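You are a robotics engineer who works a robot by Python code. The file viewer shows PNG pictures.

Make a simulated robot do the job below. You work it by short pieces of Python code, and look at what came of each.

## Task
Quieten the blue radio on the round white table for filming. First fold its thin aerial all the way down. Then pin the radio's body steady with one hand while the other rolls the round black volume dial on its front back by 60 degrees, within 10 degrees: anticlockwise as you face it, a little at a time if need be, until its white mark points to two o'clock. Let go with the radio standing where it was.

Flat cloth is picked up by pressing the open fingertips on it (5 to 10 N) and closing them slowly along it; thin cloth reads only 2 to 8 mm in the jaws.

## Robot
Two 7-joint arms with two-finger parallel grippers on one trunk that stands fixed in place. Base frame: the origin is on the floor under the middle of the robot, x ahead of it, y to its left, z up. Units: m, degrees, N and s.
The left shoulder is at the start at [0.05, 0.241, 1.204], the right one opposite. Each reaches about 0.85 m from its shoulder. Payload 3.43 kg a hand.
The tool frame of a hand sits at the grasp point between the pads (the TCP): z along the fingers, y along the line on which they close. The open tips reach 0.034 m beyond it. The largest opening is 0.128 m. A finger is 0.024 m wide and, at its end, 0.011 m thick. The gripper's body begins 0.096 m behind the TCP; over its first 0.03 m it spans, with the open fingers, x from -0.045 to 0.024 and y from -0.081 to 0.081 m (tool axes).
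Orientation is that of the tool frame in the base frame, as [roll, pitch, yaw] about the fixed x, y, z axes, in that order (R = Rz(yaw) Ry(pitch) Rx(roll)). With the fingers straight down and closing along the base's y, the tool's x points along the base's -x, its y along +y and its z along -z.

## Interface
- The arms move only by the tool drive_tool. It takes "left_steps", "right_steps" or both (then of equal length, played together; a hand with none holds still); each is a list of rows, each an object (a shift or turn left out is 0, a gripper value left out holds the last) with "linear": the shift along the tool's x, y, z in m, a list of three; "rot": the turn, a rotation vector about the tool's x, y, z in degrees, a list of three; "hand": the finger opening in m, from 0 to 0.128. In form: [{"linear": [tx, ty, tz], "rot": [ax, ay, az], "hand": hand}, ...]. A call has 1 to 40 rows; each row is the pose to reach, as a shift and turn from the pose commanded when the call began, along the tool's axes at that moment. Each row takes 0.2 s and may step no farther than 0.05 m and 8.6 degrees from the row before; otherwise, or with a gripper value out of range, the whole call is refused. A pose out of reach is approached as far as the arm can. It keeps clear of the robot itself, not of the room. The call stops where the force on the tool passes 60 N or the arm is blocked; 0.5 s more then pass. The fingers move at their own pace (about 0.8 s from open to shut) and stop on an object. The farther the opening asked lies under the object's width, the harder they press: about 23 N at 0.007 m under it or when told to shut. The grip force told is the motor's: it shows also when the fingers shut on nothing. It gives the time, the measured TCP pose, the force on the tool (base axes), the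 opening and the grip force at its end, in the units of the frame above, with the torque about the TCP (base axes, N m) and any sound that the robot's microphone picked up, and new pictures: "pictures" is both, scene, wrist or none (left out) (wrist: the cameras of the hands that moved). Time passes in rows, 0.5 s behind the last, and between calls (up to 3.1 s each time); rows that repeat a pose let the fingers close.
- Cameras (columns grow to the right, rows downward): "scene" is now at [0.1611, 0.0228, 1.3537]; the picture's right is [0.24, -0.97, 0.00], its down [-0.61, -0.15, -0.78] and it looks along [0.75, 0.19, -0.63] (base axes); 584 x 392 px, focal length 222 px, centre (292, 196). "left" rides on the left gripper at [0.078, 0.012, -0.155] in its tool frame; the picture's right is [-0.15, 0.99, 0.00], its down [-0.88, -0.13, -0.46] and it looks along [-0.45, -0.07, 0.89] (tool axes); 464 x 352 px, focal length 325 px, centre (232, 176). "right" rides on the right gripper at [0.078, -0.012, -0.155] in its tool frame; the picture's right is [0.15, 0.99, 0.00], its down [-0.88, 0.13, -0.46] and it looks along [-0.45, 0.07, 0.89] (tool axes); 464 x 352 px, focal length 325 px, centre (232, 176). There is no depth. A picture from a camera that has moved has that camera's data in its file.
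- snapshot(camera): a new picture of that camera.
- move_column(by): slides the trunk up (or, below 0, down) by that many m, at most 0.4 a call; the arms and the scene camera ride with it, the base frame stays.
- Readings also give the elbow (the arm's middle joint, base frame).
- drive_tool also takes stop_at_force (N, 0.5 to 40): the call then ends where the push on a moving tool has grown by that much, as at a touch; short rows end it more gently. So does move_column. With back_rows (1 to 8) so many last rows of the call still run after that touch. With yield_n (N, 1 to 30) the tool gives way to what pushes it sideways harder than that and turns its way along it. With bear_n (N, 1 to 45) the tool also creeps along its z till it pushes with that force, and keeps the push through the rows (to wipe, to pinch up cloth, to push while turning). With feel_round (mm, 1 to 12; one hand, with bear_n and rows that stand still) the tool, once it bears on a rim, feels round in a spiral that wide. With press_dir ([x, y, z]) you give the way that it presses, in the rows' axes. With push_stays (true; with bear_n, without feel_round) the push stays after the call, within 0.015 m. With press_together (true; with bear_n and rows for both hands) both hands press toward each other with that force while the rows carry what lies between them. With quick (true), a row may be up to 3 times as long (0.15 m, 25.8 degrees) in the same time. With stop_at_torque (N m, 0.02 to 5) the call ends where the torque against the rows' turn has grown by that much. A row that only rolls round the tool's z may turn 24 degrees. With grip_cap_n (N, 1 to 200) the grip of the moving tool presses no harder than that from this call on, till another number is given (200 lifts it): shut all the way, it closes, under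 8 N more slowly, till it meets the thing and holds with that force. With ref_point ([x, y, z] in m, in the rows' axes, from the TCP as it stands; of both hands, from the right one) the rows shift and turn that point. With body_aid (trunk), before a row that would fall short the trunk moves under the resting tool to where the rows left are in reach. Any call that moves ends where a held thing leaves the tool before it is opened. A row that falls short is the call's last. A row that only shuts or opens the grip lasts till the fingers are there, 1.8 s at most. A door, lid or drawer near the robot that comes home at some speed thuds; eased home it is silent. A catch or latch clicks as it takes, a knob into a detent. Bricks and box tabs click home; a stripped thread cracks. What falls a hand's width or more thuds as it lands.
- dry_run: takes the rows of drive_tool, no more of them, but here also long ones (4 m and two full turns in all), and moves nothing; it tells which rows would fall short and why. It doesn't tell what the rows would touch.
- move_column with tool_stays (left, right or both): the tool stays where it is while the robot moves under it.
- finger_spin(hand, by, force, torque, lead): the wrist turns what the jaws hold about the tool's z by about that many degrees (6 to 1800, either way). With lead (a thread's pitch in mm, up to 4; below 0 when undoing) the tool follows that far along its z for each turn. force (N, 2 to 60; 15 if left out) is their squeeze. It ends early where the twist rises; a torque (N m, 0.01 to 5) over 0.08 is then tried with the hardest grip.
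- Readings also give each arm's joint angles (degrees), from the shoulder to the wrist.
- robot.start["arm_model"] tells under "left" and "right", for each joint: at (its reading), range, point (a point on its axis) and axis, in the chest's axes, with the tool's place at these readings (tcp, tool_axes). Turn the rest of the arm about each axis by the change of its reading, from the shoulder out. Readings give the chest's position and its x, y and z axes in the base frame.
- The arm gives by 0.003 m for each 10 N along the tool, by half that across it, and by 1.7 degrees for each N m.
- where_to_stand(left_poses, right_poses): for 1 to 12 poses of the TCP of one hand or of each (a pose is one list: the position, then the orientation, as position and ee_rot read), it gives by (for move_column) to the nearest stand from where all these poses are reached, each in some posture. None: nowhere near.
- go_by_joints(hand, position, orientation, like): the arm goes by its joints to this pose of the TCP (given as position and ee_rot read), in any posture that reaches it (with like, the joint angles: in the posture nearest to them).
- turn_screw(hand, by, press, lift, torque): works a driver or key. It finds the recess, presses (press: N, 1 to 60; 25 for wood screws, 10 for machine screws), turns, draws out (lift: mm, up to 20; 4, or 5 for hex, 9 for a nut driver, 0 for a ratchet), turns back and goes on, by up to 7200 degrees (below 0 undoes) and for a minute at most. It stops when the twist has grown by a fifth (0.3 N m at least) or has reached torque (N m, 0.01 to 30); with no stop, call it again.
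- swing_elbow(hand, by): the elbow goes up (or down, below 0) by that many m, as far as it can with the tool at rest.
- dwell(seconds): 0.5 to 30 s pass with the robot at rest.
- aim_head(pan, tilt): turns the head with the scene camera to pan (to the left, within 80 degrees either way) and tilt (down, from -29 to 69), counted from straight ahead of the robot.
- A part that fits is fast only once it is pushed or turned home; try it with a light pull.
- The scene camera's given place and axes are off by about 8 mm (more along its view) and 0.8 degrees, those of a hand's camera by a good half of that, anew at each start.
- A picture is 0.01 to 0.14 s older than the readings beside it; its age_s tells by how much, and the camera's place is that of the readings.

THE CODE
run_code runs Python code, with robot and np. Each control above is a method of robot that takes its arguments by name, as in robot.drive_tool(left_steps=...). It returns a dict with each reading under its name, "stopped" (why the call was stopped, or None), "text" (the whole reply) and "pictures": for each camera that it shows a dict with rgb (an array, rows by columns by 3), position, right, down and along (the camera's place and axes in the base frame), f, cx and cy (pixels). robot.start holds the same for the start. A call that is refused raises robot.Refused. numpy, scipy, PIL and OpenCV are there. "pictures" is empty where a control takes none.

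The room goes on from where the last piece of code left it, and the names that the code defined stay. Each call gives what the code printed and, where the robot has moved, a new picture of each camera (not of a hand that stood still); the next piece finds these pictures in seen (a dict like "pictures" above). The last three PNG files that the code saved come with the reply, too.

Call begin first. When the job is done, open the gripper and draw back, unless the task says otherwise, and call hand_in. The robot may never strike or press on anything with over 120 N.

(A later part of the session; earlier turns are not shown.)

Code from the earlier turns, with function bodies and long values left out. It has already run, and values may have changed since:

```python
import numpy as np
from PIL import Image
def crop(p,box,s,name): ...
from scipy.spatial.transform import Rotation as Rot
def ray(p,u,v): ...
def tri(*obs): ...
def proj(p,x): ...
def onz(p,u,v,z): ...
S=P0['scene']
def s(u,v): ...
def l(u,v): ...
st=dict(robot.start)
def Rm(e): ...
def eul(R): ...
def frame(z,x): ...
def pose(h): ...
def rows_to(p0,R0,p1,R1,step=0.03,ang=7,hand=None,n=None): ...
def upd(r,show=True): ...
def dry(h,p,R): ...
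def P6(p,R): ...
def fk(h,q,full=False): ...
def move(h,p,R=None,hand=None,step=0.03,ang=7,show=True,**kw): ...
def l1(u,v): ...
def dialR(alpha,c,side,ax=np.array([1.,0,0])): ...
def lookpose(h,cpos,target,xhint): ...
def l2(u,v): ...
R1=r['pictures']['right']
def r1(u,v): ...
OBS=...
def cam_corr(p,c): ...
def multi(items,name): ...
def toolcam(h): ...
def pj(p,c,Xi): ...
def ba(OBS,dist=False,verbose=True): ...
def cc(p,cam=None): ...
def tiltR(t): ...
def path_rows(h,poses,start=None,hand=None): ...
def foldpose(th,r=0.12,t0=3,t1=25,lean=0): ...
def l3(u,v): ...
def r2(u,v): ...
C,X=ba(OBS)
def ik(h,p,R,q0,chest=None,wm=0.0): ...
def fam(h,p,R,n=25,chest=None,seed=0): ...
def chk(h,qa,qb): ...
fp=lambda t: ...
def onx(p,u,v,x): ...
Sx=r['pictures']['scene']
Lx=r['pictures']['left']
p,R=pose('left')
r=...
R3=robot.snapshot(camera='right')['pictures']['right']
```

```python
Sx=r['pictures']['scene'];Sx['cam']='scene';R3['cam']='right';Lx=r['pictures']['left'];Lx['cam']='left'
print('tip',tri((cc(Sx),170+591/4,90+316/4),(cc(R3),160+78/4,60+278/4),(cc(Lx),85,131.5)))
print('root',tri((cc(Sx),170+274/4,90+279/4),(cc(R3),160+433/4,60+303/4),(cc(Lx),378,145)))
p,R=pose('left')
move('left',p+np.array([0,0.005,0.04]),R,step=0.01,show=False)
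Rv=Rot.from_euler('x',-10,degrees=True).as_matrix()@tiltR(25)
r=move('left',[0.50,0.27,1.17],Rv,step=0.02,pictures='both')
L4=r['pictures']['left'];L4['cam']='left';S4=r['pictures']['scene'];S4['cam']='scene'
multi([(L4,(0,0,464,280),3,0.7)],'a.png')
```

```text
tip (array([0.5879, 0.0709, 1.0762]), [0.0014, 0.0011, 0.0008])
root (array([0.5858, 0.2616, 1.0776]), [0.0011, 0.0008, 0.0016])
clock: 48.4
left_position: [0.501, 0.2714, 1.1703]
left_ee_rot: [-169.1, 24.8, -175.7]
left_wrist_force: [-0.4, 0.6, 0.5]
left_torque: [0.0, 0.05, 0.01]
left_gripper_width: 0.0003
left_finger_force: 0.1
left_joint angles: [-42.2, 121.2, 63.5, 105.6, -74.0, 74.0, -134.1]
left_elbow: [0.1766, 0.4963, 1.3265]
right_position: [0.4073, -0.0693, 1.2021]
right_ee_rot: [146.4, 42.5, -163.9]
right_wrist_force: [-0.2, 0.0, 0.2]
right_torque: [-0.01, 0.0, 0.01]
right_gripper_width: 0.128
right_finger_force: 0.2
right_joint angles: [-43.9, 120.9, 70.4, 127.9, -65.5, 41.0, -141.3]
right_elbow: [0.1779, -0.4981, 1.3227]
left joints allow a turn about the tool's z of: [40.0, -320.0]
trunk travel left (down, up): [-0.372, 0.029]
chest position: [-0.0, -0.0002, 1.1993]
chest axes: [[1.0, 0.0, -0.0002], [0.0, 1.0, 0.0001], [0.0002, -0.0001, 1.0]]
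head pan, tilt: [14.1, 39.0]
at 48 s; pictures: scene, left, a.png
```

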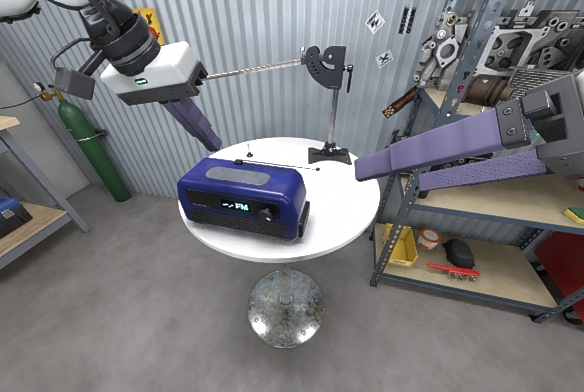

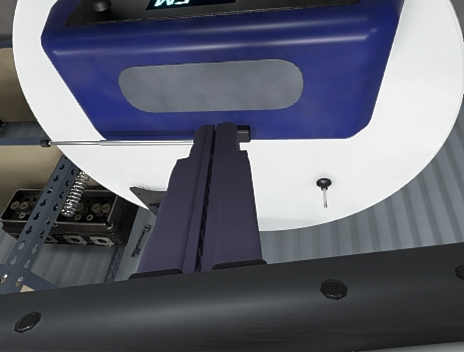

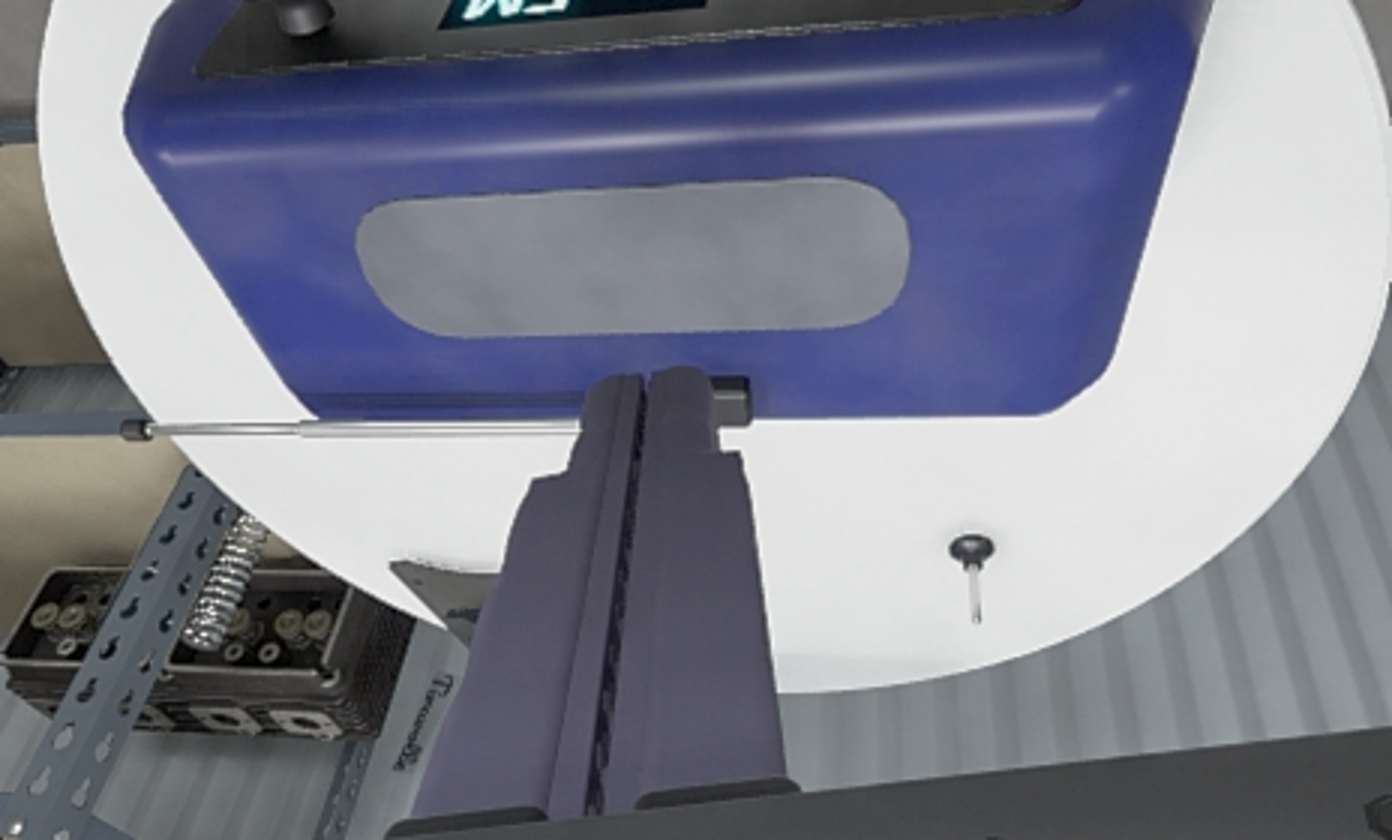

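```python
def safe_move(h,p,R,**kw):
    p0,R0=pose(h);t=robot.dry_run(**{h+'_steps':rows_to(p0,R0,p,R)})['text']
    if 'every row' not in t: print(t);return None
    return move(h,p,R,**kw)
Rv=Rot.from_euler('x',-10,degrees=True).as_matrix()@tiltR(38)
r=safe_move('left',[0.455,0.17,1.125],Rv,step=0.02,pictures='wrist',show=False)
if r:
    L5=r['pictures']['left'];L5['cam']='left';print(st['left_joint angles'])
    c=pj(L5,C['left'],[0.478,0.16,1.02]).astype(int);print(c)
    multi([(L5,(c[0]-60,c[1]-45,c[0]+60,c[1]+45),10,0.55)],'a.png');B5=(c[0]-60,c[1]-45)
```

```text
[-42.0, 127.6, 61.5, 132.2, -98.5, 62.9, -94.4]
[224  43]
at 50 s; pictures: scene, left, a.png
```

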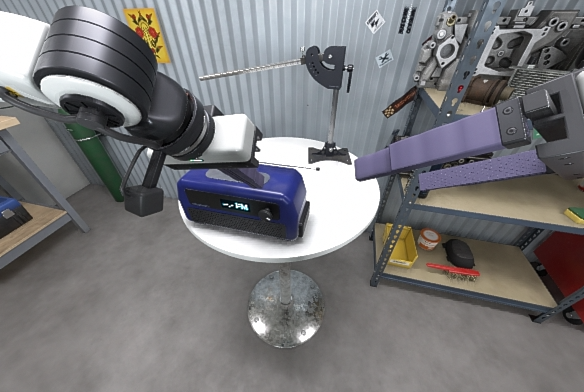

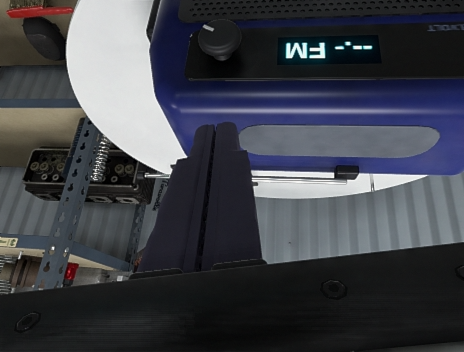

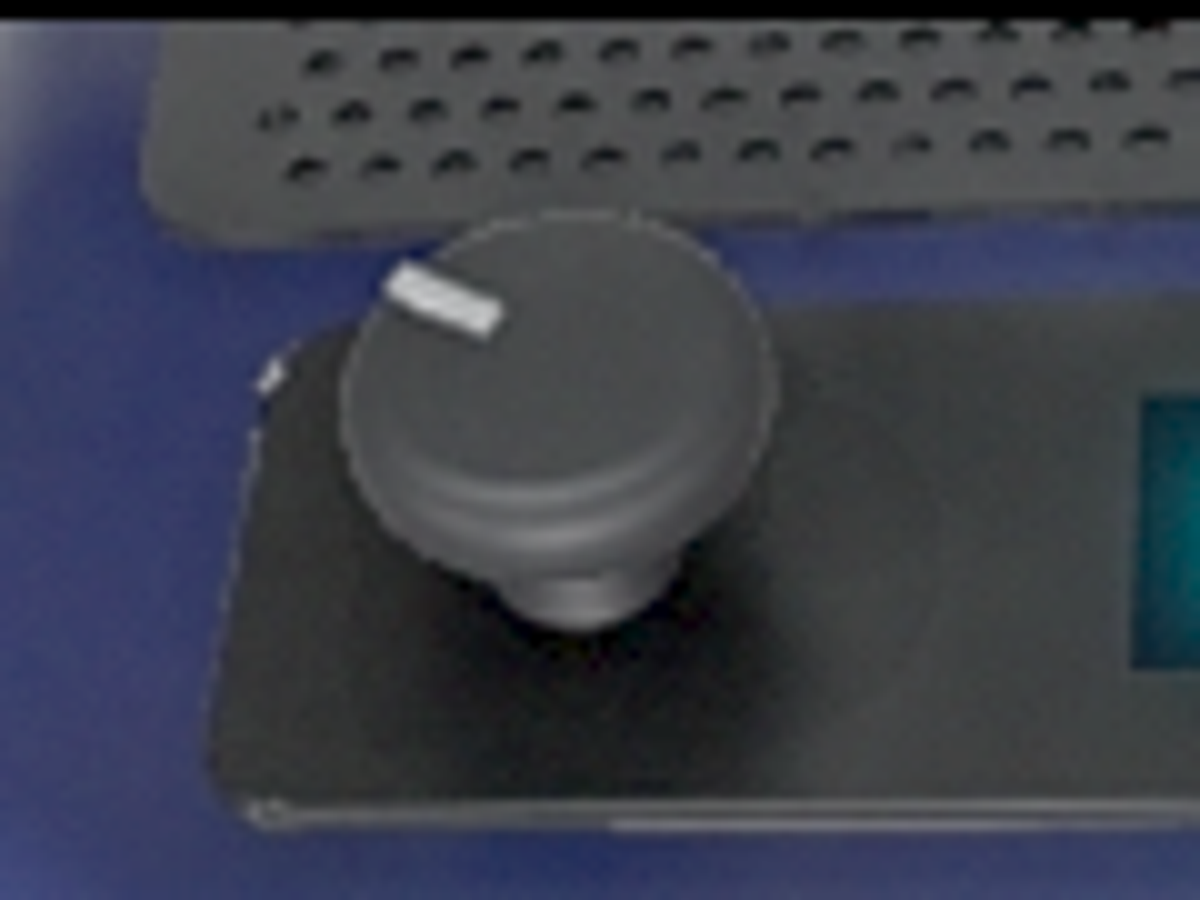

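```python
Rv=Rot.from_euler('x',-10,degrees=True).as_matrix()@tiltR(0)
r=safe_move('left',[0.485,0.175,1.135],Rv,step=0.02,pictures='wrist',show=False)
if r is None:
    Rv=Rot.from_euler('x',-20,degrees=True).as_matrix()@tiltR(5)
    r=safe_move('left',[0.475,0.19,1.135],Rv,step=0.02,pictures='wrist',show=False)
if r:
    L6=r['pictures']['left'];L6['cam']='left';print(st['left_joint angles'])
    c=pj(L6,C['left'],[0.478,0.16,1.02]).astype(int);print(c)
    multi([(L6,(c[0]-60,c[1]-45,c[0]+60,c[1]+45),10,0.55)],'a.png');B6=(c[0]-60,c[1]-45)
```

```text
[-53.1, 142.8, 66.4, 87.5, -54.2, 85.2, -135.7]
[224  95]
at 52 s; pictures: scene, left, a.png
```

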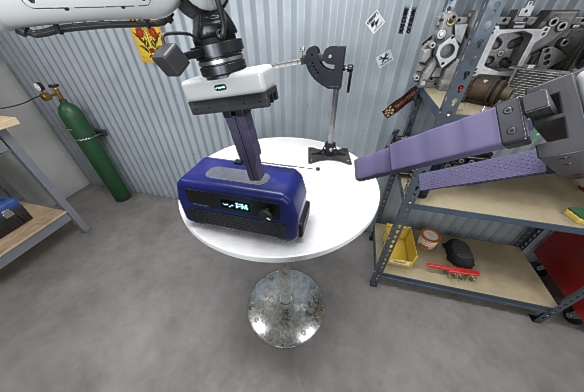

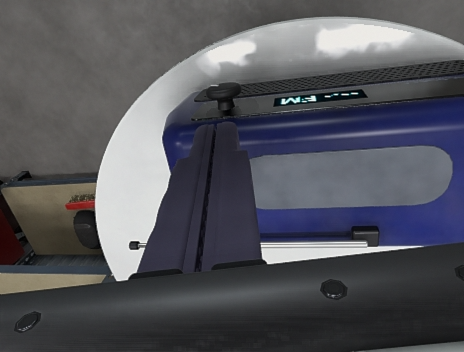

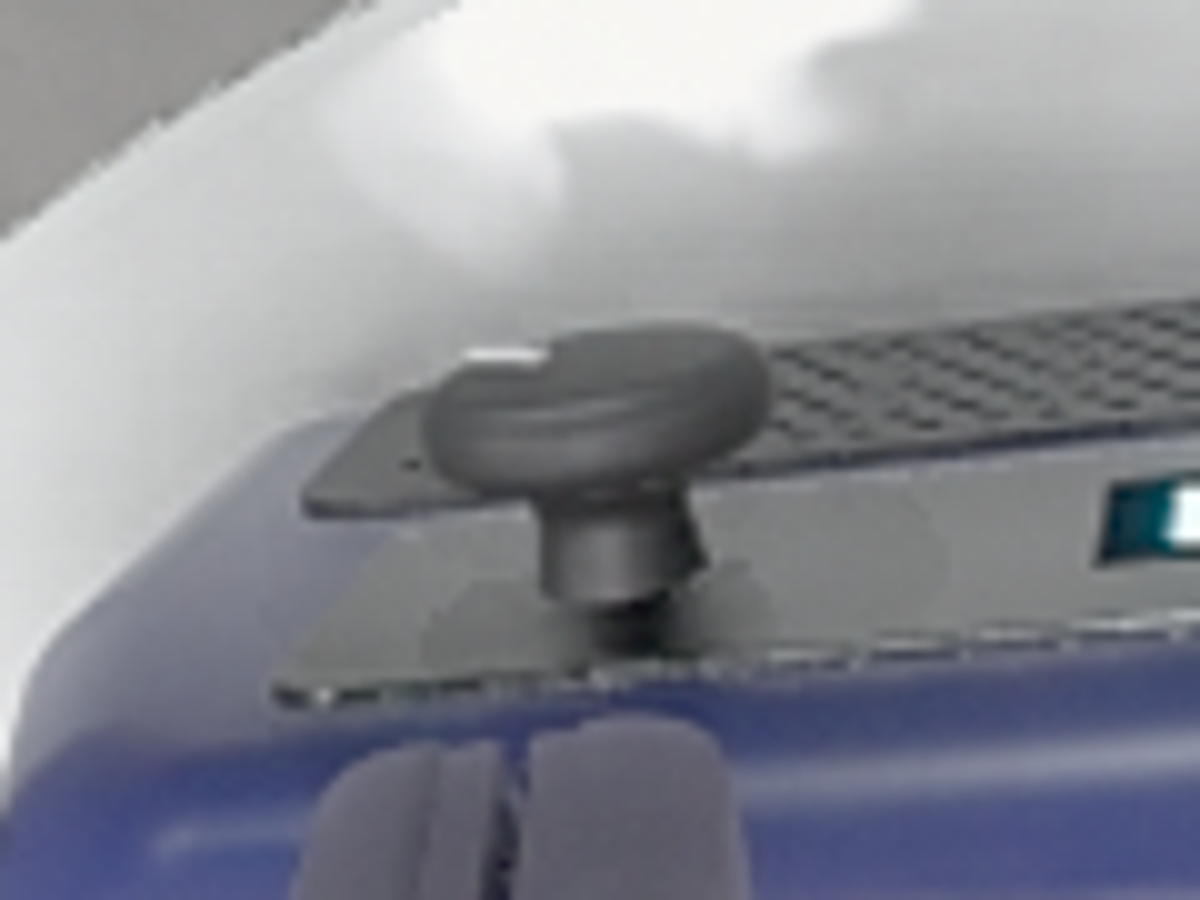

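```python
import cv2
def l5(u,v):return (L5,B5[0]+u/10,B5[1]+v/10)
def l6(u,v):return (L6,B6[0]+u/10,B6[1]+v/10)
OBS['mark']+=[l5(445,299),l6(507,355)]
OBS['dispTR']+=[l5(1132,668),l6(1097,562),(L4,437/3,30/3)]
OBS['panelTR']+=[l5(212,812),l6(272,703),(L4,196/3,76/3)]
OBS['dispBR']=[l5(1143,395),l6(1113,485),l2(397,70)]
OBS['dispTL']=[(L5,381.5,63),(L6,368,97),(L4,707/3,8/3),r1(663,318)]
OBS['tip2']=[(cc(Sx) and Sx,170+591/4,90+316/4),(R3,160+78/4,60+278/4),(Lx,85,131.5),(L4,136/3,430/3),(L6,134,245)]
OBS['pin']+=[(L4,972/3,549/3)]
OBS['disc']=[l5(560,398),l6(598,410)]
C,X=ba(OBS)
def rect(p,x,cy,cz,half=0.03,n=480,g=0.55,cam=None):
    q=cc(p,cam);t=(np.arange(n)+0.5)/n*2*half-half
    Y,Z=np.meshgrid(cy-t,cz-t);d=np.stack([np.full_like(Y,x),Y,Z],-1)-q['position'];z=d@q['along']
    u=q['cx']+q['f']*(d@q['right'])/z-0.5;v=q['cy']+q['f']*(d@q['down'])/z-0.5
    im=cv2.remap(np.asarray(p['rgb']).astype(np.uint8),u.astype(np.float32),v.astype(np.float32),cv2.INTER_CUBIC)
    return ((im/255.)**g*255).astype(np.uint8)
D=X['disc'].copy();xm=X['mark'][0]
dm=X['mark']-D;print('clock angle',np.degrees(np.arctan2(-dm[1],dm[2])),np.hypot(dm[1],dm[2]))
Image.fromarray(np.hstack([rect(L5,xm,D[1],D[2]),rect(R1,xm,D[1],D[2]),rect(S4,xm,D[1],D[2])])).save('a.png')
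```

```text
cost 91.02976869492477
scene [2.3 6.2 6.7] [-0.01 -0.28  0.42] [ 0. -0.]
left [5.8 1.4 8.9] [-0.85  0.57  0.17] [-0. -0.]
right [-1.9 -1.8 -0.8] [-0.55 -0.27  0.48] [-0. -0.]
tip [0.5878 0.2091 1.2616] [ 0.4  0.5  0.2 -1.1  1.8  0.3 -0.5  0.2  0.2  0.5]
joint [0.5875 0.2261 1.2047] [-0.2 -0.1 -0.6 -0.6  1.4  0.7  0.2  0.7 -0.2 -0.4 -0.2  0. ]
block [0.5881 0.2633 1.0677] [ 0.3 -0.2 -0.2 -0.2  1.   1.1 -0.1  0.1 -0.2 -1.  -0.2  0.1]
pin [0.8694 0.3713 0.9238] [ 0.1  0.3 -0.1 -0.6  0.4  0.5  0.  -1.1 -0.1  0.1 -0.4  1. ]
pintip [0.8692 0.3718 0.9749] [-0.6 -0.6  0.1 -0.6 -0.1 -0.4 -0.7  0.9]
standFL [0.8694 0.1382 0.9205] [ 0.   0.1  0.  -0.1  0.1  0.3 -0.1 -0.1]
standFR [ 0.8961 -0.0132  0.923 ] [ 0.  -0.3 -0.2 -0.4  0.2  0.2]
mark [0.47   0.1506 1.0141] [ 0.5 -0.  -0.3  0.4 -0.1 -0.   0.4 -1.3 -0.1 -0.2  1.8  0.8 -1.2 -0.2]
panelTR [0.4899 0.1339 1.0405] [-0.4  0.6  0.6  0.3 -0.2 -0.  -0.1 -1.1  3.3 -0.1 -0.5  0.4 -1.5  0.5]
panelTL [0.4898 0.3521 1.0424] [ 0.2 -0.7  0.   0.1  0.2 -0.5]
dispTR [0.4885 0.1983 1.0296] [-0.8  0.2 -0.1  0.1  0.5  0.5  0.8 -0.9  2.  -0.6 -1.4  0.8 -0.8  0.4]
rodend [0.9767 0.5845 1.1601] [-0.3  0.4 -0.5 -0.2  0.4  0.6]
pivot [0.9314 0.0982 1.249 ] [ 0.1 -0.2  0.  -0.2]
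rodbase [0.5895 0.2627 1.0756] [-0.  -0.1 -0.4 -0.2  1.3  1.  -0.3 -0.5]
dispBR [0.4897 0.1982 1.0033] [ 1.3 -0.  -1.4  0.7 -0.4 -0.6]
dispTL [0.4888 0.268  1.0294] [ 1.6 -0.7 -1.   1.  -0.5  0.4  0.8 -0. ]
tip2 [0.5877 0.0693 1.075 ] [ 0.4  0.2  0.1  0.2  1.4 -1.  -0.7  0.7 -0.3  0.6]
disc [0.4748 0.1578 1.0175] [ 1.2 -0.2 -1.6  0.2]
tips [ 1.1 -0.7  1.7 -0.2 -2.5 -1.2 -2.   0.4  0.7 -0.   0.4  1.5 -0.7 -1.
 -1.9  0.8]
clock angle 115.6015115995764 0.008014340388608624
at 52 s; pictures: a.png
```

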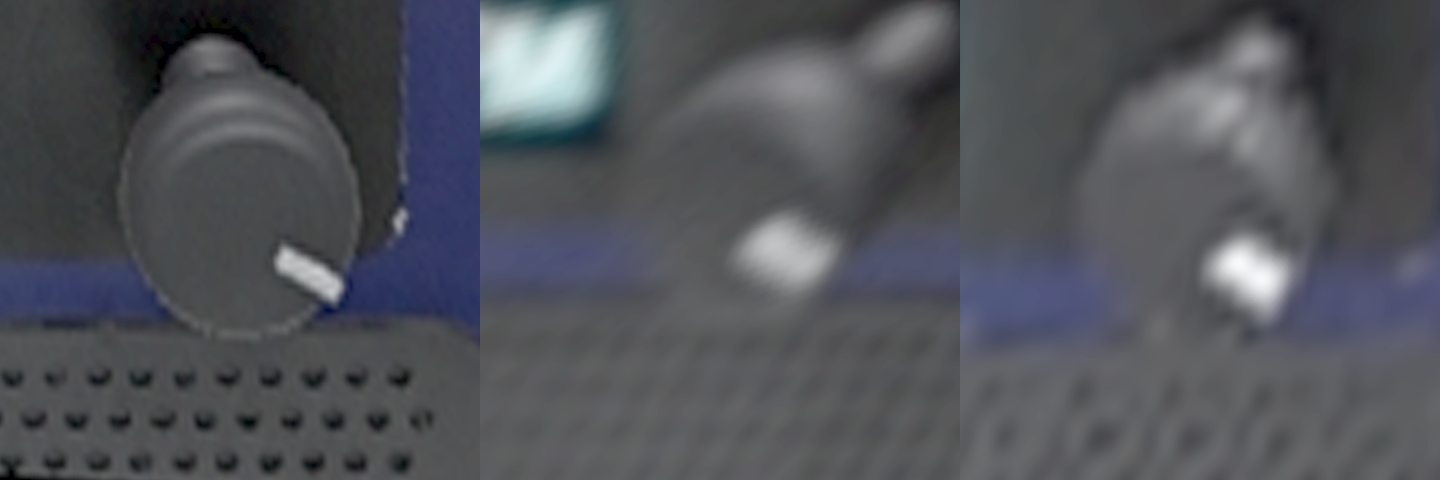

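```python
q4=cc(L4)
for n,uv in dict(ovalL=(910,245),ovalR=(355,245),ovalF=(630,186),ovalB=(630,333),BL=(1045,414),leftedge=(1130,310),frontedge=(1000,130)).items():
    print(n,onz(q4,uv[0]/3,uv[1]/3,1.062))
D=np.array([0.475,0.158,1.0177])
GP=np.array([-0.002,0,0.0275])
def grip(c,alpha=25,side=-1,back=0.0,Dc=None):
    R=dialR(alpha,c,side);gp=GP*np.array([-side,1,1])
    return (D if Dc is None else Dc)-R@gp-back*R[:,2],R
p,R=fp(0)
Rp=Rot.from_euler('x',-3,degrees=True).as_matrix()@tiltR(5)
PIN=np.array([0.548,0.338,1.062])
move('left',PIN-Rp[:,2]*0.034+np.array([0,0,0.035]),Rp,step=0.02,show=False);print(st['left_joint angles'])
for side in (-1,1):
  for al in (25,32):
    for c0 in (120,105,90):
        ps=[grip(c0,al,side,0.05),grip(c0,al,side,0)]+[grip(c0-k,al,side) for k in range(10,71,10)]+[grip(c0-60,al,side,0.05)]
        print(side,al,c0,robot.dry_run(right_steps=path_rows('right',ps))['text'][:200])
```

```text
ovalL [0.5357 0.3177 1.062 ]
ovalR [0.528  0.1698 1.062 ]
ovalF [0.5144 0.249  1.062 ]
ovalB [0.5625 0.24   1.062 ]
BL [0.5992 0.3597 1.062 ]
leftedge [0.5595 0.3753 1.062 ]
frontedge [0.5052 0.3362 1.062 ]
[-54.1, 134.6, 61.3, 72.7, -65.4, 89.9, -157.5]
-1 25 120 right hand would fall short: row 1, 2, 3, 4, 5, 6, 7, 8, 9, 10 (row 1: joint 1, 2, 4 at its end (1 is at the shoulder); short by 0.143 m and 56.0 degrees; another posture of the arm reaches the last p
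-1 25 105 right hand would fall short: row 1, 2, 3, 4, 5, 6, 7, 8, 9, 10 (row 1: joint 1, 2, 4, 7 at its end (1 is at the shoulder); short by 0.137 m and 48.0 degrees; another posture of the arm reaches the las
-1 25 90 right hand would fall short: row 1, 2, 3, 4, 5, 6, 7, 8, 9, 10 (row 1: joint 1, 4, 5 at its end (1 is at the shoulder); short by 0.162 m and 51.0 degrees; another posture of the arm reaches the last p
-1 32 120 right hand would fall short: row 1, 2, 3, 4, 5, 6, 7, 8, 9, 10 (row 1: joint 1, 2 at its end (1 is at the shoulder); short by 0.136 m and 51.0 degrees; another posture of the arm reaches the last pose
-1 32 105 right hand would fall short: row 1, 2, 3, 4, 5, 6, 7, 8, 9, 10 (row 1: joint 1, 2 at its end (1 is at the shoulder); short by 0.124 m and 43.0 degrees; another posture of the arm reaches the last pose
-1 32 90 right hand would fall short: row 1, 2, 3, 4, 5, 6, 7, 8, 9, 10 (row 1: joint 2, 4, 7 at its end (1 is at the shoulder); short by 0.142 m and 44.0 degrees; another posture of the arm reaches the last p
1 25 120 right hand would fall short: row 1, 2, 3, 4, 5, 6, 7, 8, 9, 10 (row 1: joint 2, 4 at its end (1 is at the shoulder); short by 0.181 m and 65.0 degrees; another posture of the arm reaches the last pose
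1 25 105 right hand would fall short: row 1, 2, 3, 4, 5, 6, 7, 8, 9, 10 (row 1: joint 1, 2, 4 at its end (1 is at the shoulder); short by 0.169 m and 66.0 degrees; another posture of the arm reaches the last p
1 25 90 right hand would fall short: row 1, 2, 3, 4, 5, 6, 7, 8, 9, 10 (row 1: joint 1, 2 at its end (1 is at the shoulder); short by 0.164 m and 70.0 degrees; another posture of the arm reaches the last pose
1 32 120 right hand would fall short: row 1, 2, 3, 4, 5, 6, 7, 8, 9, 10 (row 1: joint 4 at its end (1 is at the shoulder); short by 0.195 m and 72.0 degrees; another posture of the arm reaches the last pose; w
1 32 105 right hand would fall short: row 1, 2, 3, 4, 5, 6, 7, 8, 9, 10 (row 1: joint 1, 2, 4 at its end (1 is at the shoulder); short by 0.159 m and 65.0 degrees; another posture of the arm reaches the last p
1 32 90 right hand would fall short: row 1, 2, 3, 4, 5, 6, 7, 8, 9, 10 (row 1: joint 1, 2, 4 at its end (1 is at the shoulder); short by 0.149 m and 66.0 degrees; another posture of the arm reaches the last p
at 54 s; pictures: scene, left
```

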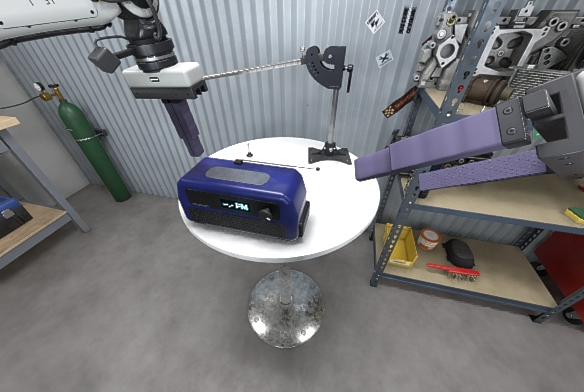

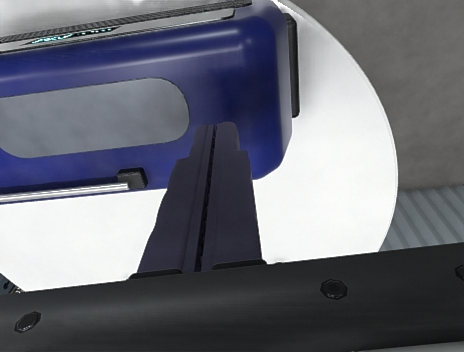

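```python
for al in (25,32):
  for c in (110,50):
    print(al,c)
    for m,q,e in fam('right',*grip(c,al),n=16)[:6]:print('  ',round(m),q.round(0),e.round(2))
```

```text
25 110
   18 [  7.  -5. -61. 103. 107.  39.  -4.] [ 0.1 -0.2  0.9]
   14 [  52.    3. -101.  103.  -48.  -81. -158.] [ 0.29 -0.24  1.01]
   11 [  48.    4.  -97.  103.  -51.  -77. -161.] [ 0.28 -0.24  0.99]
   6 [ -9. -17. -47. 103.  99.  18. -13.] [ 0.02 -0.14  0.91]
   0 [ -0.  -9. -54. 103. -77. -30. 172.] [ 0.06 -0.17  0.9 ]
   0 [  29.    3.  -80.  103.  -62.  -61. -172.] [ 0.21 -0.24  0.93]
25 50
   21 [ 68.  -2. -96. 110.  -7. -94. 141.] [ 0.34 -0.21  1.08]
   11 [ 19. -12. -63. 110. -38. -73.  94.] [ 0.16 -0.16  0.92]
   10 [ 17. -13. -62. 110. -39. -72.  92.] [ 0.15 -0.16  0.92]
   10 [ 16. -13. -62. 110. -39. -71.  91.] [ 0.14 -0.15  0.92]
   6 [ 10. -17. -58. 110. 138.  67. -95.] [ 0.11 -0.14  0.91]
   0 [ 112.  -19. -124.  110.   27.  -85. -172.] [ 0.32 -0.12  1.3 ]
32 110
   24 [ 10.   1. -60. 104. 109.  32.  -1.] [ 0.11 -0.23  0.9 ]
   24 [  61.    6. -109.  104.  -47.  -79. -148.] [ 0.32 -0.26  1.04]
   14 [ -3.  -9. -48. 104. 109.  16. -14.] [ 0.05 -0.18  0.89]
   12 [  44.    9.  -92.  104.  -57.  -65. -160.] [ 0.26 -0.27  0.98]
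   8 [  38.    9.  -87.  104.  -60.  -60. -164.] [ 0.24 -0.27  0.96]
   1 [  25.    7.  -74.  104.  -66.  -48. -171.] [ 0.19 -0.26  0.92]
32 50
   24 [ 48.   1. -78. 114. -13. -85. 117.] [ 0.28 -0.23  1.  ]
   18 [ 31.  -5. -65. 114. -22. -79.  98.] [ 0.21 -0.19  0.94]
   13 [ 22. -10. -60. 114. -26. -75.  89.] [ 0.17 -0.17  0.92]
   11 [ 18. -12. -58. 114. -28. -73.  85.] [ 0.15 -0.16  0.92]
   10 [ 17. -13. -57. 114. -28. -72.  83.] [ 0.15 -0.16  0.92]
   7 [  12.  -16.  -54.  114.  150.   69. -102.] [ 0.12 -0.14  0.91]
at 54 s; pictures: none, as the robot has not moved
```

```python
print('shelf post',onz(cc(S),375,285,0.0))
Rw=frame([0.85,0.35,-0.35],[-0.3,0,-1])
r=safe_move('right',[0.38,-0.25,1.15],pose('right')[1],show=False);print(st['right_joint angles'],st['right_elbow'])
r=safe_move('right',[0.42,-0.25,1.05],Rw,show=False);print(st['right_joint angles'],st['right_elbow'])
r=upd(robot.swing_elbow(hand='right',by=-0.25))
```

```text
shelf post [ 1.0153 -0.3026  0.    ]
[-5.4, 79.2, 33.1, 126.5, -60.8, 70.6, -172.7] [0.0627, -0.5512, 1.1477]
right hand would fall short: row 4, 5, 6 (row 4: joint 4 at its end (1 is at the shoulder); short by 0.004 m and 2.0 degrees; the last pose is in reach with the trunk moved by -0.2 m; with body_aid the robot looks for a place from which the rows are in reach)
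[-5.4, 79.2, 33.1, 126.5, -60.8, 70.6, -172.7] [0.0627, -0.5512, 1.1477]
clock: 58.5
left_position: [0.5452, 0.3412, 1.1313]
left_ee_rot: [-177.0, 5.3, -179.7]
left_wrist_force: [-0.2, 0.4, -0.6]
left_torque: [-0.04, 0.01, -0.02]
left_gripper_width: 0.0003
left_finger_force: 0.1
left_joint angles: [-54.1, 134.6, 61.2, 72.9, -65.5, 89.7, -157.4]
left_elbow: [0.2429, 0.4497, 1.3289]
right_position: [0.3799, -0.2514, 1.1504]
right_ee_rot: [146.4, 42.5, -164.1]
right_wrist_force: [-0.1, 1.0, -0.2]
right_torque: [-0.02, -0.01, 0.02]
right_gripper_width: 0.128
right_finger_force: 0.0
right_joint angles: [32.6, 38.4, 22.5, 126.8, -82.9, 113.1, -159.5]
right_elbow: [0.1937, -0.4367, 1.0098]
right hand out of reach, approached as far as the arm can: row 1
trunk travel left (down, up): [-0.372, 0.029]
chest position: [0.0001, -0.001, 1.2022]
chest axes: [[1.0, 0.0, 0.0002], [0.0, 1.0, 0.0001], [-0.0002, -0.0001, 1.0]]
head pan, tilt: [14.1, 39.0]
at 59 s; pictures: scene, right
```

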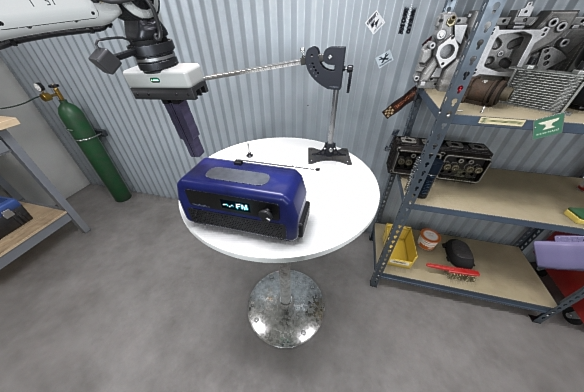

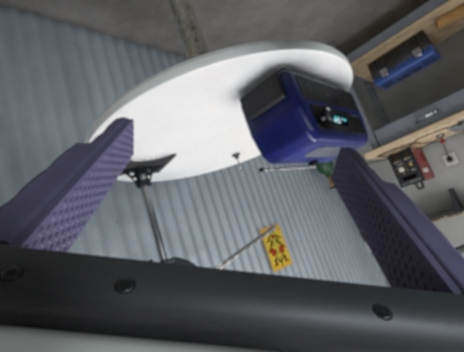

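```python
for side in (-1,1):
  for al in (25,30):
    for c0 in (120,105):
        g=grip(c0,al,side,0.05)
        ps=[(np.array([0.42,-0.15,1.02]),g[1]),g,grip(c0,al,side,0)]+[grip(c0-k,al,side) for k in range(10,71,10)]+[grip(c0-60,al,side,0.05)]
        print(side,al,c0,robot.dry_run(right_steps=path_rows('right',ps))['text'][:200])
```

```text
-1 25 120 right hand would fall short: row 2, 3, 4, 5, 6, 7, 8, 9, 10, 11 (row 2: the arm would meet the robot's body; short by 0.235 m and 0.0 degrees; another posture of the arm reaches the last pose; with bo
-1 25 105 right hand would fall short: row 2, 3, 4, 5, 6, 7, 8, 9, 10, 11 (row 2: the arm would meet the robot's body; short by 0.23 m and 0.0 degrees; another posture of the arm reaches the last pose; with bod
-1 30 120 right hand would fall short: row 2, 3, 4, 5, 6, 7, 8, 9, 10, 11 (row 2: the arm would meet the robot's body; short by 0.219 m and 0.0 degrees; another posture of the arm reaches the last pose; with bo
-1 30 105 right hand would fall short: row 2, 3, 4, 5, 6, 7, 8, 9, 10, 11 (row 2: the arm would meet the robot's body; short by 0.192 m and 0.0 degrees; another posture of the arm reaches the last pose; with bo
1 25 120 right hand would fall short: row 1, 2, 3, 4, 5, 6, 7, 8, 9, 10, 11 (row 1: joint 7 at its end (1 is at the shoulder); short by 0.135 m and 79.0 degrees; another posture of the arm reaches the last pos
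1 25 105 right hand would fall short: row 1, 2, 3, 4, 5, 6, 7, 8, 9, 10, 11 (row 1: joint 7 at its end (1 is at the shoulder); short by 0.14 m and 89.0 degrees; another posture of the arm reaches the last pose
1 30 120 right hand would fall short: row 1, 2, 3, 4, 5, 6, 7, 8, 9, 10, 11 (row 1: joint 7 at its end (1 is at the shoulder); short by 0.14 m and 85.0 degrees; another posture of the arm reaches the last pose
1 30 105 right hand would fall short: row 1, 2, 3, 4, 5, 6, 7, 8, 9, 10, 11 (row 1: joint 7 at its end (1 is at the shoulder); short by 0.143 m and 92.0 degrees; another posture of the arm reaches the last pos
at 59 s; pictures: scene
```

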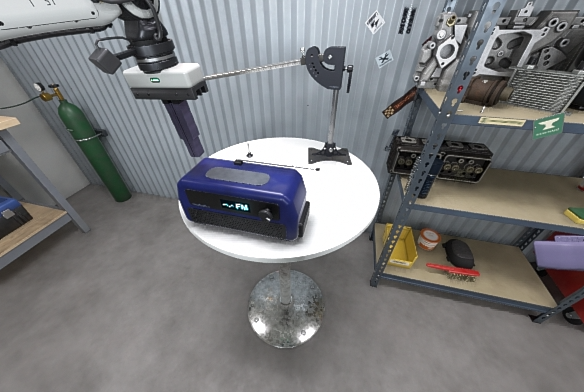

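```python
ch=np.array(st['chest position'])
g=grip(110,30,1,0.05)
for ps_ in ([0.42,-0.12,1.02],[0.40,-0.05,1.02],[0.45,-0.2,1.02]):
    print(ps_)
    for m,q,e in fam('right',np.array(ps_),g[1],n=16)[:6]:print('  ',round(m),q.round(0),e.round(2),chk('right',np.array(st['right_joint angles']),q))
```

```text
[0.42, -0.12, 1.02]
   10 [-24.  26. -16. 134. -23.  -2. -33.] [-0.05 -0.37  0.94] (array([ 0.34, -0.25,  1.02]), array([ 0.42, -0.1 ,  1.19]))
   10 [-24.  26. -16. 134.  -3.  -2. -53.] [-0.05 -0.37  0.94] (array([ 0.32, -0.25,  1.02]), array([ 0.43, -0.11,  1.22]))
   10 [-24.  25. -16. 134.   6.  -2. -63.] [-0.05 -0.37  0.94] (array([ 0.31, -0.25,  1.02]), array([ 0.43, -0.11,  1.23]))
   10 [-24.  25. -16. 134.  14.  -2. -71.] [-0.05 -0.37  0.94] (array([ 0.3 , -0.25,  1.02]), array([ 0.43, -0.12,  1.24]))
   10 [  71.   56. -129.  134.  -71.  -73.   50.] [ 0.22 -0.49  1.13] (array([ 0.38, -0.25,  1.02]), array([0.42, 0.04, 1.2 ]))
   10 [-11.  47. -35. 134. -80. -25.  34.] [ 0.02 -0.46  0.98] (array([ 0.38, -0.25,  1.02]), array([ 0.43, -0.08,  1.15]))
[0.4, -0.05, 1.02]
   11 [-24.  15. -28. 133. -27.  -6. -45.] [-0.06 -0.31  0.92] (array([ 0.34, -0.25,  1.02]), array([ 0.41, -0.05,  1.19]))
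   11 [-25.  14. -27. 133. -13.  -6. -60.] [-0.06 -0.31  0.92] (array([ 0.33, -0.25,  1.02]), array([ 0.41, -0.05,  1.21]))
   11 [-22.  18. -30. 133. -47.  -8. -23.] [-0.05 -0.33  0.92] (array([ 0.36, -0.25,  1.02]), array([ 0.41, -0.05,  1.16]))
   11 [-25.  12. -26. 133.   5.  -6. -78.] [-0.06 -0.3   0.92] (array([ 0.31, -0.25,  1.02]), array([ 0.42, -0.05,  1.23]))
   11 [-17.  26. -36. 133. -67. -17.   2.] [-0.02 -0.37  0.93] (array([ 0.38, -0.25,  1.02]), array([ 0.41, -0.04,  1.15]))
   11 [ -8.  35. -46. 133. -72. -28.  12.] [ 0.03 -0.41  0.94] (array([ 0.38, -0.25,  1.02]), array([ 0.41, -0.03,  1.15]))
[0.45, -0.2, 1.02]
   16 [-24.  31.  -1. 128. -57.   9.  14.] [-0.04 -0.4   0.95] (array([ 0.38, -0.25,  1.02]), array([ 0.45, -0.14,  1.15]))
   16 [-23.  40.  -6. 128.  26.   6. -65.] [-0.03 -0.44  0.98] (array([ 0.3 , -0.25,  1.02]), array([ 0.45, -0.14,  1.25]))
   16 [  73.   72. -125.  128.  -82.  -59.   67.] [ 0.15 -0.53  1.16] (array([ 0.38, -0.25,  1.02]), array([ 0.46, -0.02,  1.18]))
   16 [-13.  62. -26. 128. -96. -26.  67.] [ 0.03 -0.51  1.05] (array([ 0.38, -0.25,  1.02]), array([ 0.48, -0.16,  1.15]))
   16 [-11.  64. -29. 128. -95. -29.  66.] [ 0.04 -0.52  1.05] (array([ 0.38, -0.25,  1.02]), array([ 0.48, -0.15,  1.15]))
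   16 [ 31.  75. -79. 128. -86. -47.  66.] [ 0.1  -0.54  1.12] (array([ 0.38, -0.25,  1.02]), array([ 0.47, -0.08,  1.17]))
at 59 s; pictures: none, as the robot has not moved
```

```python
r=upd(robot.go_by_joints(hand='right',position=[0.42,-0.12,1.02],orientation=eul(g[1]).tolist(),like=[-11,47,-35,134,-80,-25,34]))
side=1
for al in (25,30,35):
    for c0 in (120,105,90):
        g=grip(c0,al,side,0.05)
        ps=[g,grip(c0,al,side,0)]+[grip(c0-k,al,side) for k in range(10,71,10)]+[grip(c0-60,al,side,0.05)]
        print(side,al,c0,robot.dry_run(right_steps=path_rows('right',ps))['text'][:200])
```

```text
Traceback (most recent call last):
  File "code36", line 2, in <module>
    r=upd(robot.go_by_joints(hand='right',position=[0.42,-0.12,1.02],orientation=eul(g[1]).tolist(),like=[-11,47,-35,134,-80,-25,34]))
          ~~~~~~~~~~~~~~~~~~^^^^^^^^^^^^^^^^^^^^^^^^^^^^^^^^^^^^^^^^^^^^^^^^^^^^^^^^^^^^^^^^^^^^^^^^^^^^^^^^^^^^^^^^^^^^^^^^^^^^^^^^^
Refused: it found no way there; nothing moved
at 59 s; pictures: scene
```

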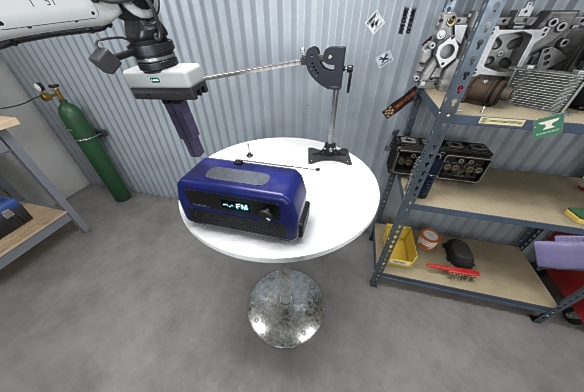

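```python
def jpath(h,qs,step=0.035,ang=7.5):
    ch=np.array(st['chest position']);out=[]
    last=pose(h)
    for qa,qb in zip(qs[:-1],qs[1:]):
        qa=np.array(qa,float);qb=np.array(qb,float)
        for t in np.linspace(0,1,300)[1:]:
            p,R=fk(h,qa+(qb-qa)*t);p=p+ch
            if np.linalg.norm(p-last[0])>step or np.degrees(Rot.from_matrix(last[1].T@R).magnitude())>ang or t==1:
                out.append((p,R));last=(p,R)
    return out
q0=st['right_joint angles']
qA=[15,40,-10,120,-80,40,-150];qB=[15,40,-20,120,-80,20,20];qC=[25,35,-60,120,-72,-45,22]
for a,b in ((q0,qA),(qA,qB),(qB,qC)):print(chk('right',np.array(a,float),np.array(b,float)))
ps=jpath('right',[q0,qA,qB,qC]);print(len(ps))
print(robot.dry_run(right_steps=path_rows('right',ps[1::2]))['text'])
```

```text
(array([ 0.38, -0.25,  1.12]), array([ 0.49, -0.11,  1.15]))
(array([ 0.49, -0.11,  1.12]), array([ 0.51, -0.1 ,  1.12]))
(array([ 0.51, -0.1 ,  1.09]), array([ 0.52, -0.06,  1.13]))
37
right hand would fall short: row 13, 14, 15, 16, 17, 18 (row 13: joint 5, 7 at its end (1 is at the shoulder); short by 0.001 m and 88.0 degrees; another posture of the arm reaches the last pose; with body_aid the robot looks for a place from which the rows are in reach)
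at 59 s; pictures: scene
```

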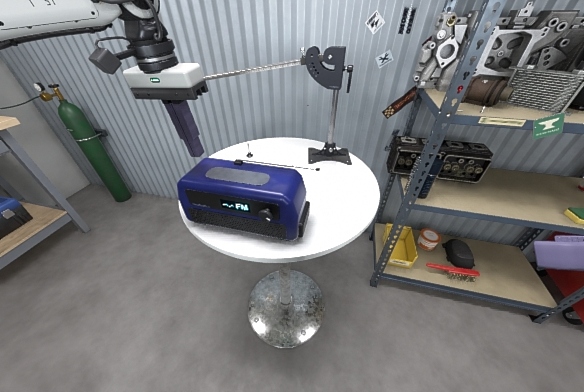

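```python
qA=[5,42,5,120,-80,35,-150];qB=[5,42,5,120,-80,35,-60]
print(fk('right',qA)[0]+ch,fk('right',qA)[1][:,2])
ps=jpath('right',[q0,qA,qB]);rows=path_rows('right',ps,hand=0.055)
t=robot.dry_run(right_steps=rows)['text'];print(len(rows),t)
if 'every' in t:
    upd(robot.drive_tool(right_steps=rows),False);print(st['right_joint angles'],st['right_position'],st['right_elbow'])
```

```text
[ 0.51314198 -0.21253157  1.13452331] [0.70097936 0.70724469 0.0918336 ]
21 every row is in reach
[16.4, 4.6, 25.4, 119.6, -102.3, 75.4, -60.5] [0.5149, -0.2109, 1.1329] [0.1548, -0.2753, 0.9082]
at 63 s; pictures: scene, right
```

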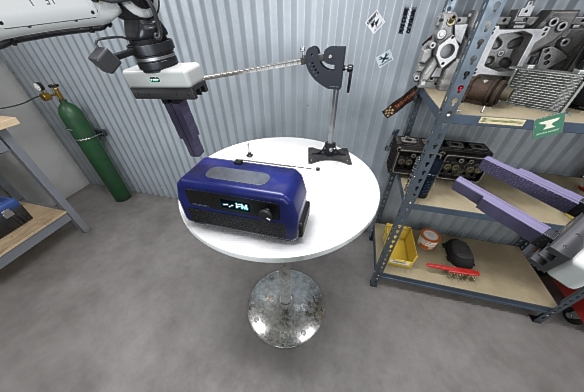

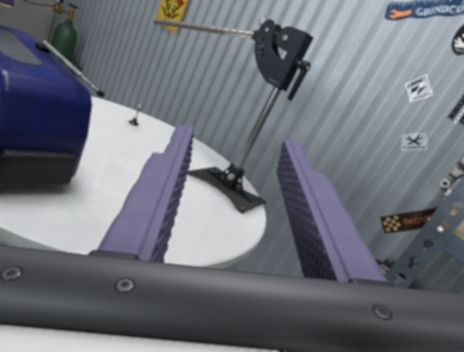

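```python
side=1
for al in (25,30,35):
    for c0 in (120,105,90):
        g=grip(c0,al,side,0.05)
        ps=[(np.array([0.44,-0.12,1.03]),g[1]),g,grip(c0,al,side,0)]+[grip(c0-k,al,side) for k in range(10,71,10)]+[grip(c0-60,al,side,0.05)]
        print(side,al,c0,robot.dry_run(right_steps=path_rows('right',ps))['text'][:200])
```

```text
1 25 120 right hand would fall short: row 2 (row 2: the arm would meet the robot's body; short by 0.196 m and 0.0 degrees; another posture of the arm reaches the last pose; with body_aid the robot looks for a 
1 25 105 right hand would fall short: row 2 (row 2: the arm would meet the robot's body; short by 0.125 m and 0.0 degrees; another posture of the arm reaches the last pose; with body_aid the robot looks for a 
1 25 90 right hand would fall short: row 2 (row 2: the arm would meet the robot's body; short by 0.099 m and 0.0 degrees; another posture of the arm reaches the last pose; with body_aid the robot looks for a 
1 30 120 right hand would fall short: row 2, 3, 4, 5, 6 (row 2: the arm would meet the robot's body; short by 0.18 m and 0.0 degrees; another posture of the arm reaches the last pose; with body_aid the robot l
1 30 105 right hand would fall short: row 2 (row 2: the arm would meet the robot's body; short by 0.087 m and 0.0 degrees; another posture of the arm reaches the last pose; with body_aid the robot looks for a 
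1 30 90 every row is in reach
1 35 120 right hand would fall short: row 2, 8, 9, 10, 11 (row 2: the arm would meet the robot's body; short by 0.135 m and 0.0 degrees; another posture of the arm reaches the last pose; with body_aid the robo
1 35 105 right hand would fall short: row 2 (row 2: the arm would meet the robot's body; short by 0.046 m and 0.0 degrees; another posture of the arm reaches the last pose; with body_aid the robot looks for a 
1 35 90 every row is in reach
at 63 s; pictures: scene
```

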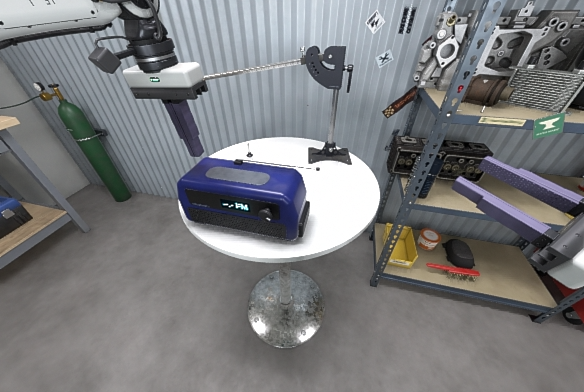

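```python
g=grip(90,30,1,0.05)
r=safe_move('right',[0.44,-0.12,1.03],g[1],show=False,step=0.02,ang=5);print(st['right_joint angles'],st['right_position'],st['right_elbow'])
r=safe_move('right',g[0],g[1],step=0.015,pictures='both')
print(g[0])
```

```text
[-20.2, -2.9, 0.3, 138.6, -129.5, 42.0, 44.5] [0.4399, -0.1198, 1.0292] [-0.0394, -0.2236, 0.9067]
right hand would fall short: row 4, 5, 6, 7, 8, 9 (row 4: the arm would meet the robot's body; short by 0.028 m and 0.0 degrees; another posture of the arm reaches the last pose; with body_aid the robot looks for a place from which the rows are in reach)
[0.40688303 0.12098205 1.0177    ]
at 68 s; pictures: scene, right
```

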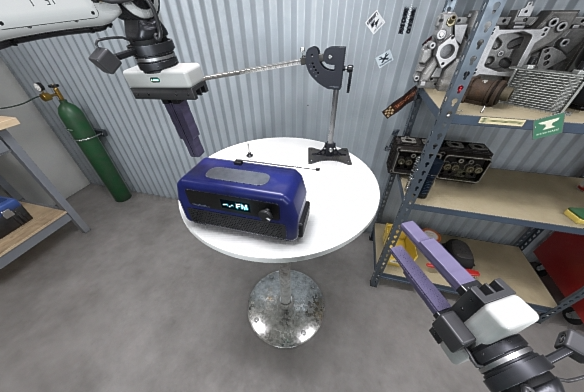

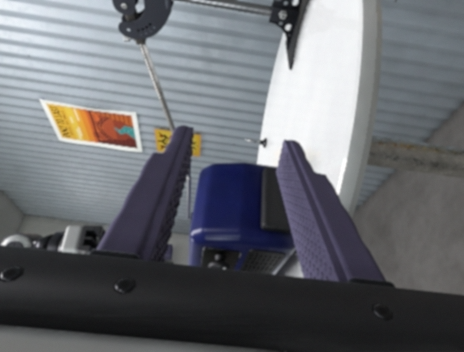

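```python
r=upd(robot.swing_elbow(hand='right',by=0.12),False);print(st['right_joint angles'],st['right_position'],st['right_elbow'])
p0,R0=pose('right')
for c0 in (90,105):
    g=grip(c0,30,1,0.05)
    ps=[(p0+(g[0]-p0)*t,g[1]) for t in np.linspace(0.1,1,10)]+[grip(c0,30,1,0)]+[grip(c0-k,30,1) for k in range(10,71,10)]+[grip(c0-60,30,1,0.05)]
    print(robot.dry_run(right_steps=path_rows('right',ps))['text'])
```

```text
[-16.7, 27.0, -13.3, 138.7, -160.5, 22.8, 92.5] [0.4399, -0.1209, 1.0289] [-0.0123, -0.381, 0.9274]
right hand would fall short: row 4, 5, 6, 7, 8, 9, 10, 11, 12, 13, 14, 15, 16, 17, 18, 19 (row 4: the arm would meet the robot's body; short by 0.014 m and 0.0 degrees; another posture of the arm reaches the last pose; with body_aid the robot looks for a place from which the rows are in reach)
right hand would fall short: row 4, 5, 6, 7, 8, 9, 10, 11, 12, 13, 14, 15, 16, 17, 18, 19 (row 4: the arm would meet the robot's body; short by 0.022 m and 0.0 degrees; another posture of the arm reaches the last pose; with body_aid the robot looks for a place from which the rows are in reach)
at 69 s; pictures: scene
```

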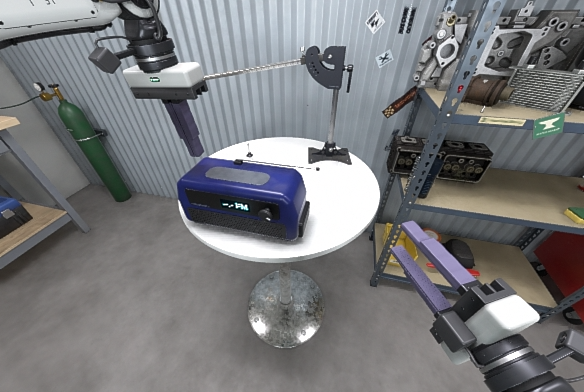

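```python
g=grip(90,30,1,0.05);pt=np.array([0.43,-0.10,1.02])
q,e=ik('right',pt,g[1],np.array([10,48,-60,130,-78,-40,20.]));print(q.round(),e,chk('right',np.array(st['right_joint angles']),q))
try:
    r=upd(robot.go_by_joints(hand='right',position=pt.tolist(),orientation=eul(g[1]).tolist(),like=q.tolist()),False)
except robot.Refused as e:print(e)
print(st['right_joint angles'],st['right_position'],st['right_elbow'])
p0,R0=pose('right')
for c0 in (90,105):
    g=grip(c0,30,1,0.05)
    ps=[(p0+(g[0]-p0)*t,g[1]) for t in np.linspace(0.1,1,10)]+[grip(c0,30,1,0)]+[grip(c0-k,30,1) for k in range(10,71,10)]+[grip(c0-60,30,1,0.05)]
    print(robot.dry_run(right_steps=path_rows('right',ps))['text'])
```

```text
[ 19.  59. -63. 139. -49. -41.   1.] 0.0010965279123107514 (array([ 0.37, -0.12,  1.02]), array([ 0.44, -0.03,  1.13]))
[16.3, 58.2, -59.7, 138.5, -48.9, -39.7, -0.3] [0.4306, -0.1016, 1.0199] [0.1106, -0.4937, 1.0325]
every row is in reach
every row is in reach
at 73 s; pictures: scene, right
```

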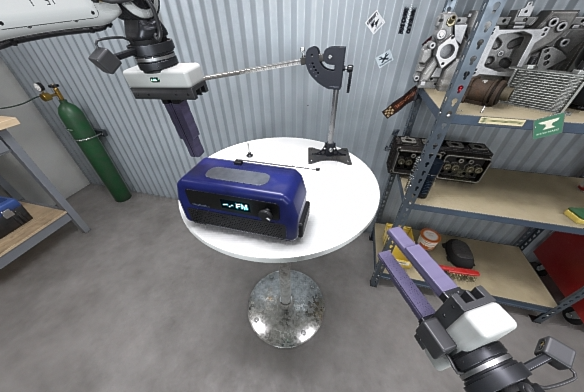

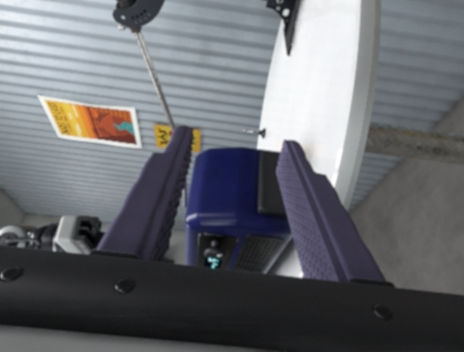

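```python
C0=100
g=grip(C0,30,1,0.04)
r=safe_move('right',g[0],g[1],step=0.015,pictures='both')
print(g[0],eul(g[1]))
R4=r['pictures']['right'];R4['cam']='right'
print(pj(R4,C['right'],D),pj(R4,C['right'],X['mark']))
multi([(R4,(160,90,320,230),7,0.6)],'a.png')
```

```text
clock: 76.3
left_position: [0.5454, 0.3412, 1.1314]
left_ee_rot: [-177.0, 5.0, -179.7]
left_wrist_force: [0.7, -0.4, 0.6]
left_torque: [-0.01, 0.0, -0.01]
left_gripper_width: 0.0003
left_finger_force: 0.0
left_joint angles: [-54.1, 134.7, 61.2, 72.8, -65.4, 89.7, -157.4]
left_elbow: [0.2398, 0.4478, 1.3285]
right_position: [0.4151, 0.1275, 1.0114]
right_ee_rot: [-85.0, 8.4, -59.9]
right_wrist_force: [0.2, 0.4, 0.7]
right_torque: [0.0, -0.03, 0.0]
right_gripper_width: 0.0549
right_finger_force: 0.1
right_joint angles: [19.6, 9.3, -74.5, 113.8, -58.9, -52.4, -11.6]
right_elbow: [0.1572, -0.2724, 0.9079]
right joints allow a turn about the tool's z of: [30.0, -230.0]
trunk travel left (down, up): [-0.372, 0.029]
chest position: [-0.0, -0.0003, 1.2011]
chest axes: [[1.0, 0.0, 0.0], [0.0, 1.0, 0.0], [0.0, 0.0, 1.0]]
head pan, tilt: [14.1, 39.0]
[0.41554329 0.12646848 1.01214014] [-84.96163123   8.64916511 -59.61874486]
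[234.37891748 126.22679205] [238.66637161 124.55684408]
at 76 s; pictures: scene, right, a.png
```

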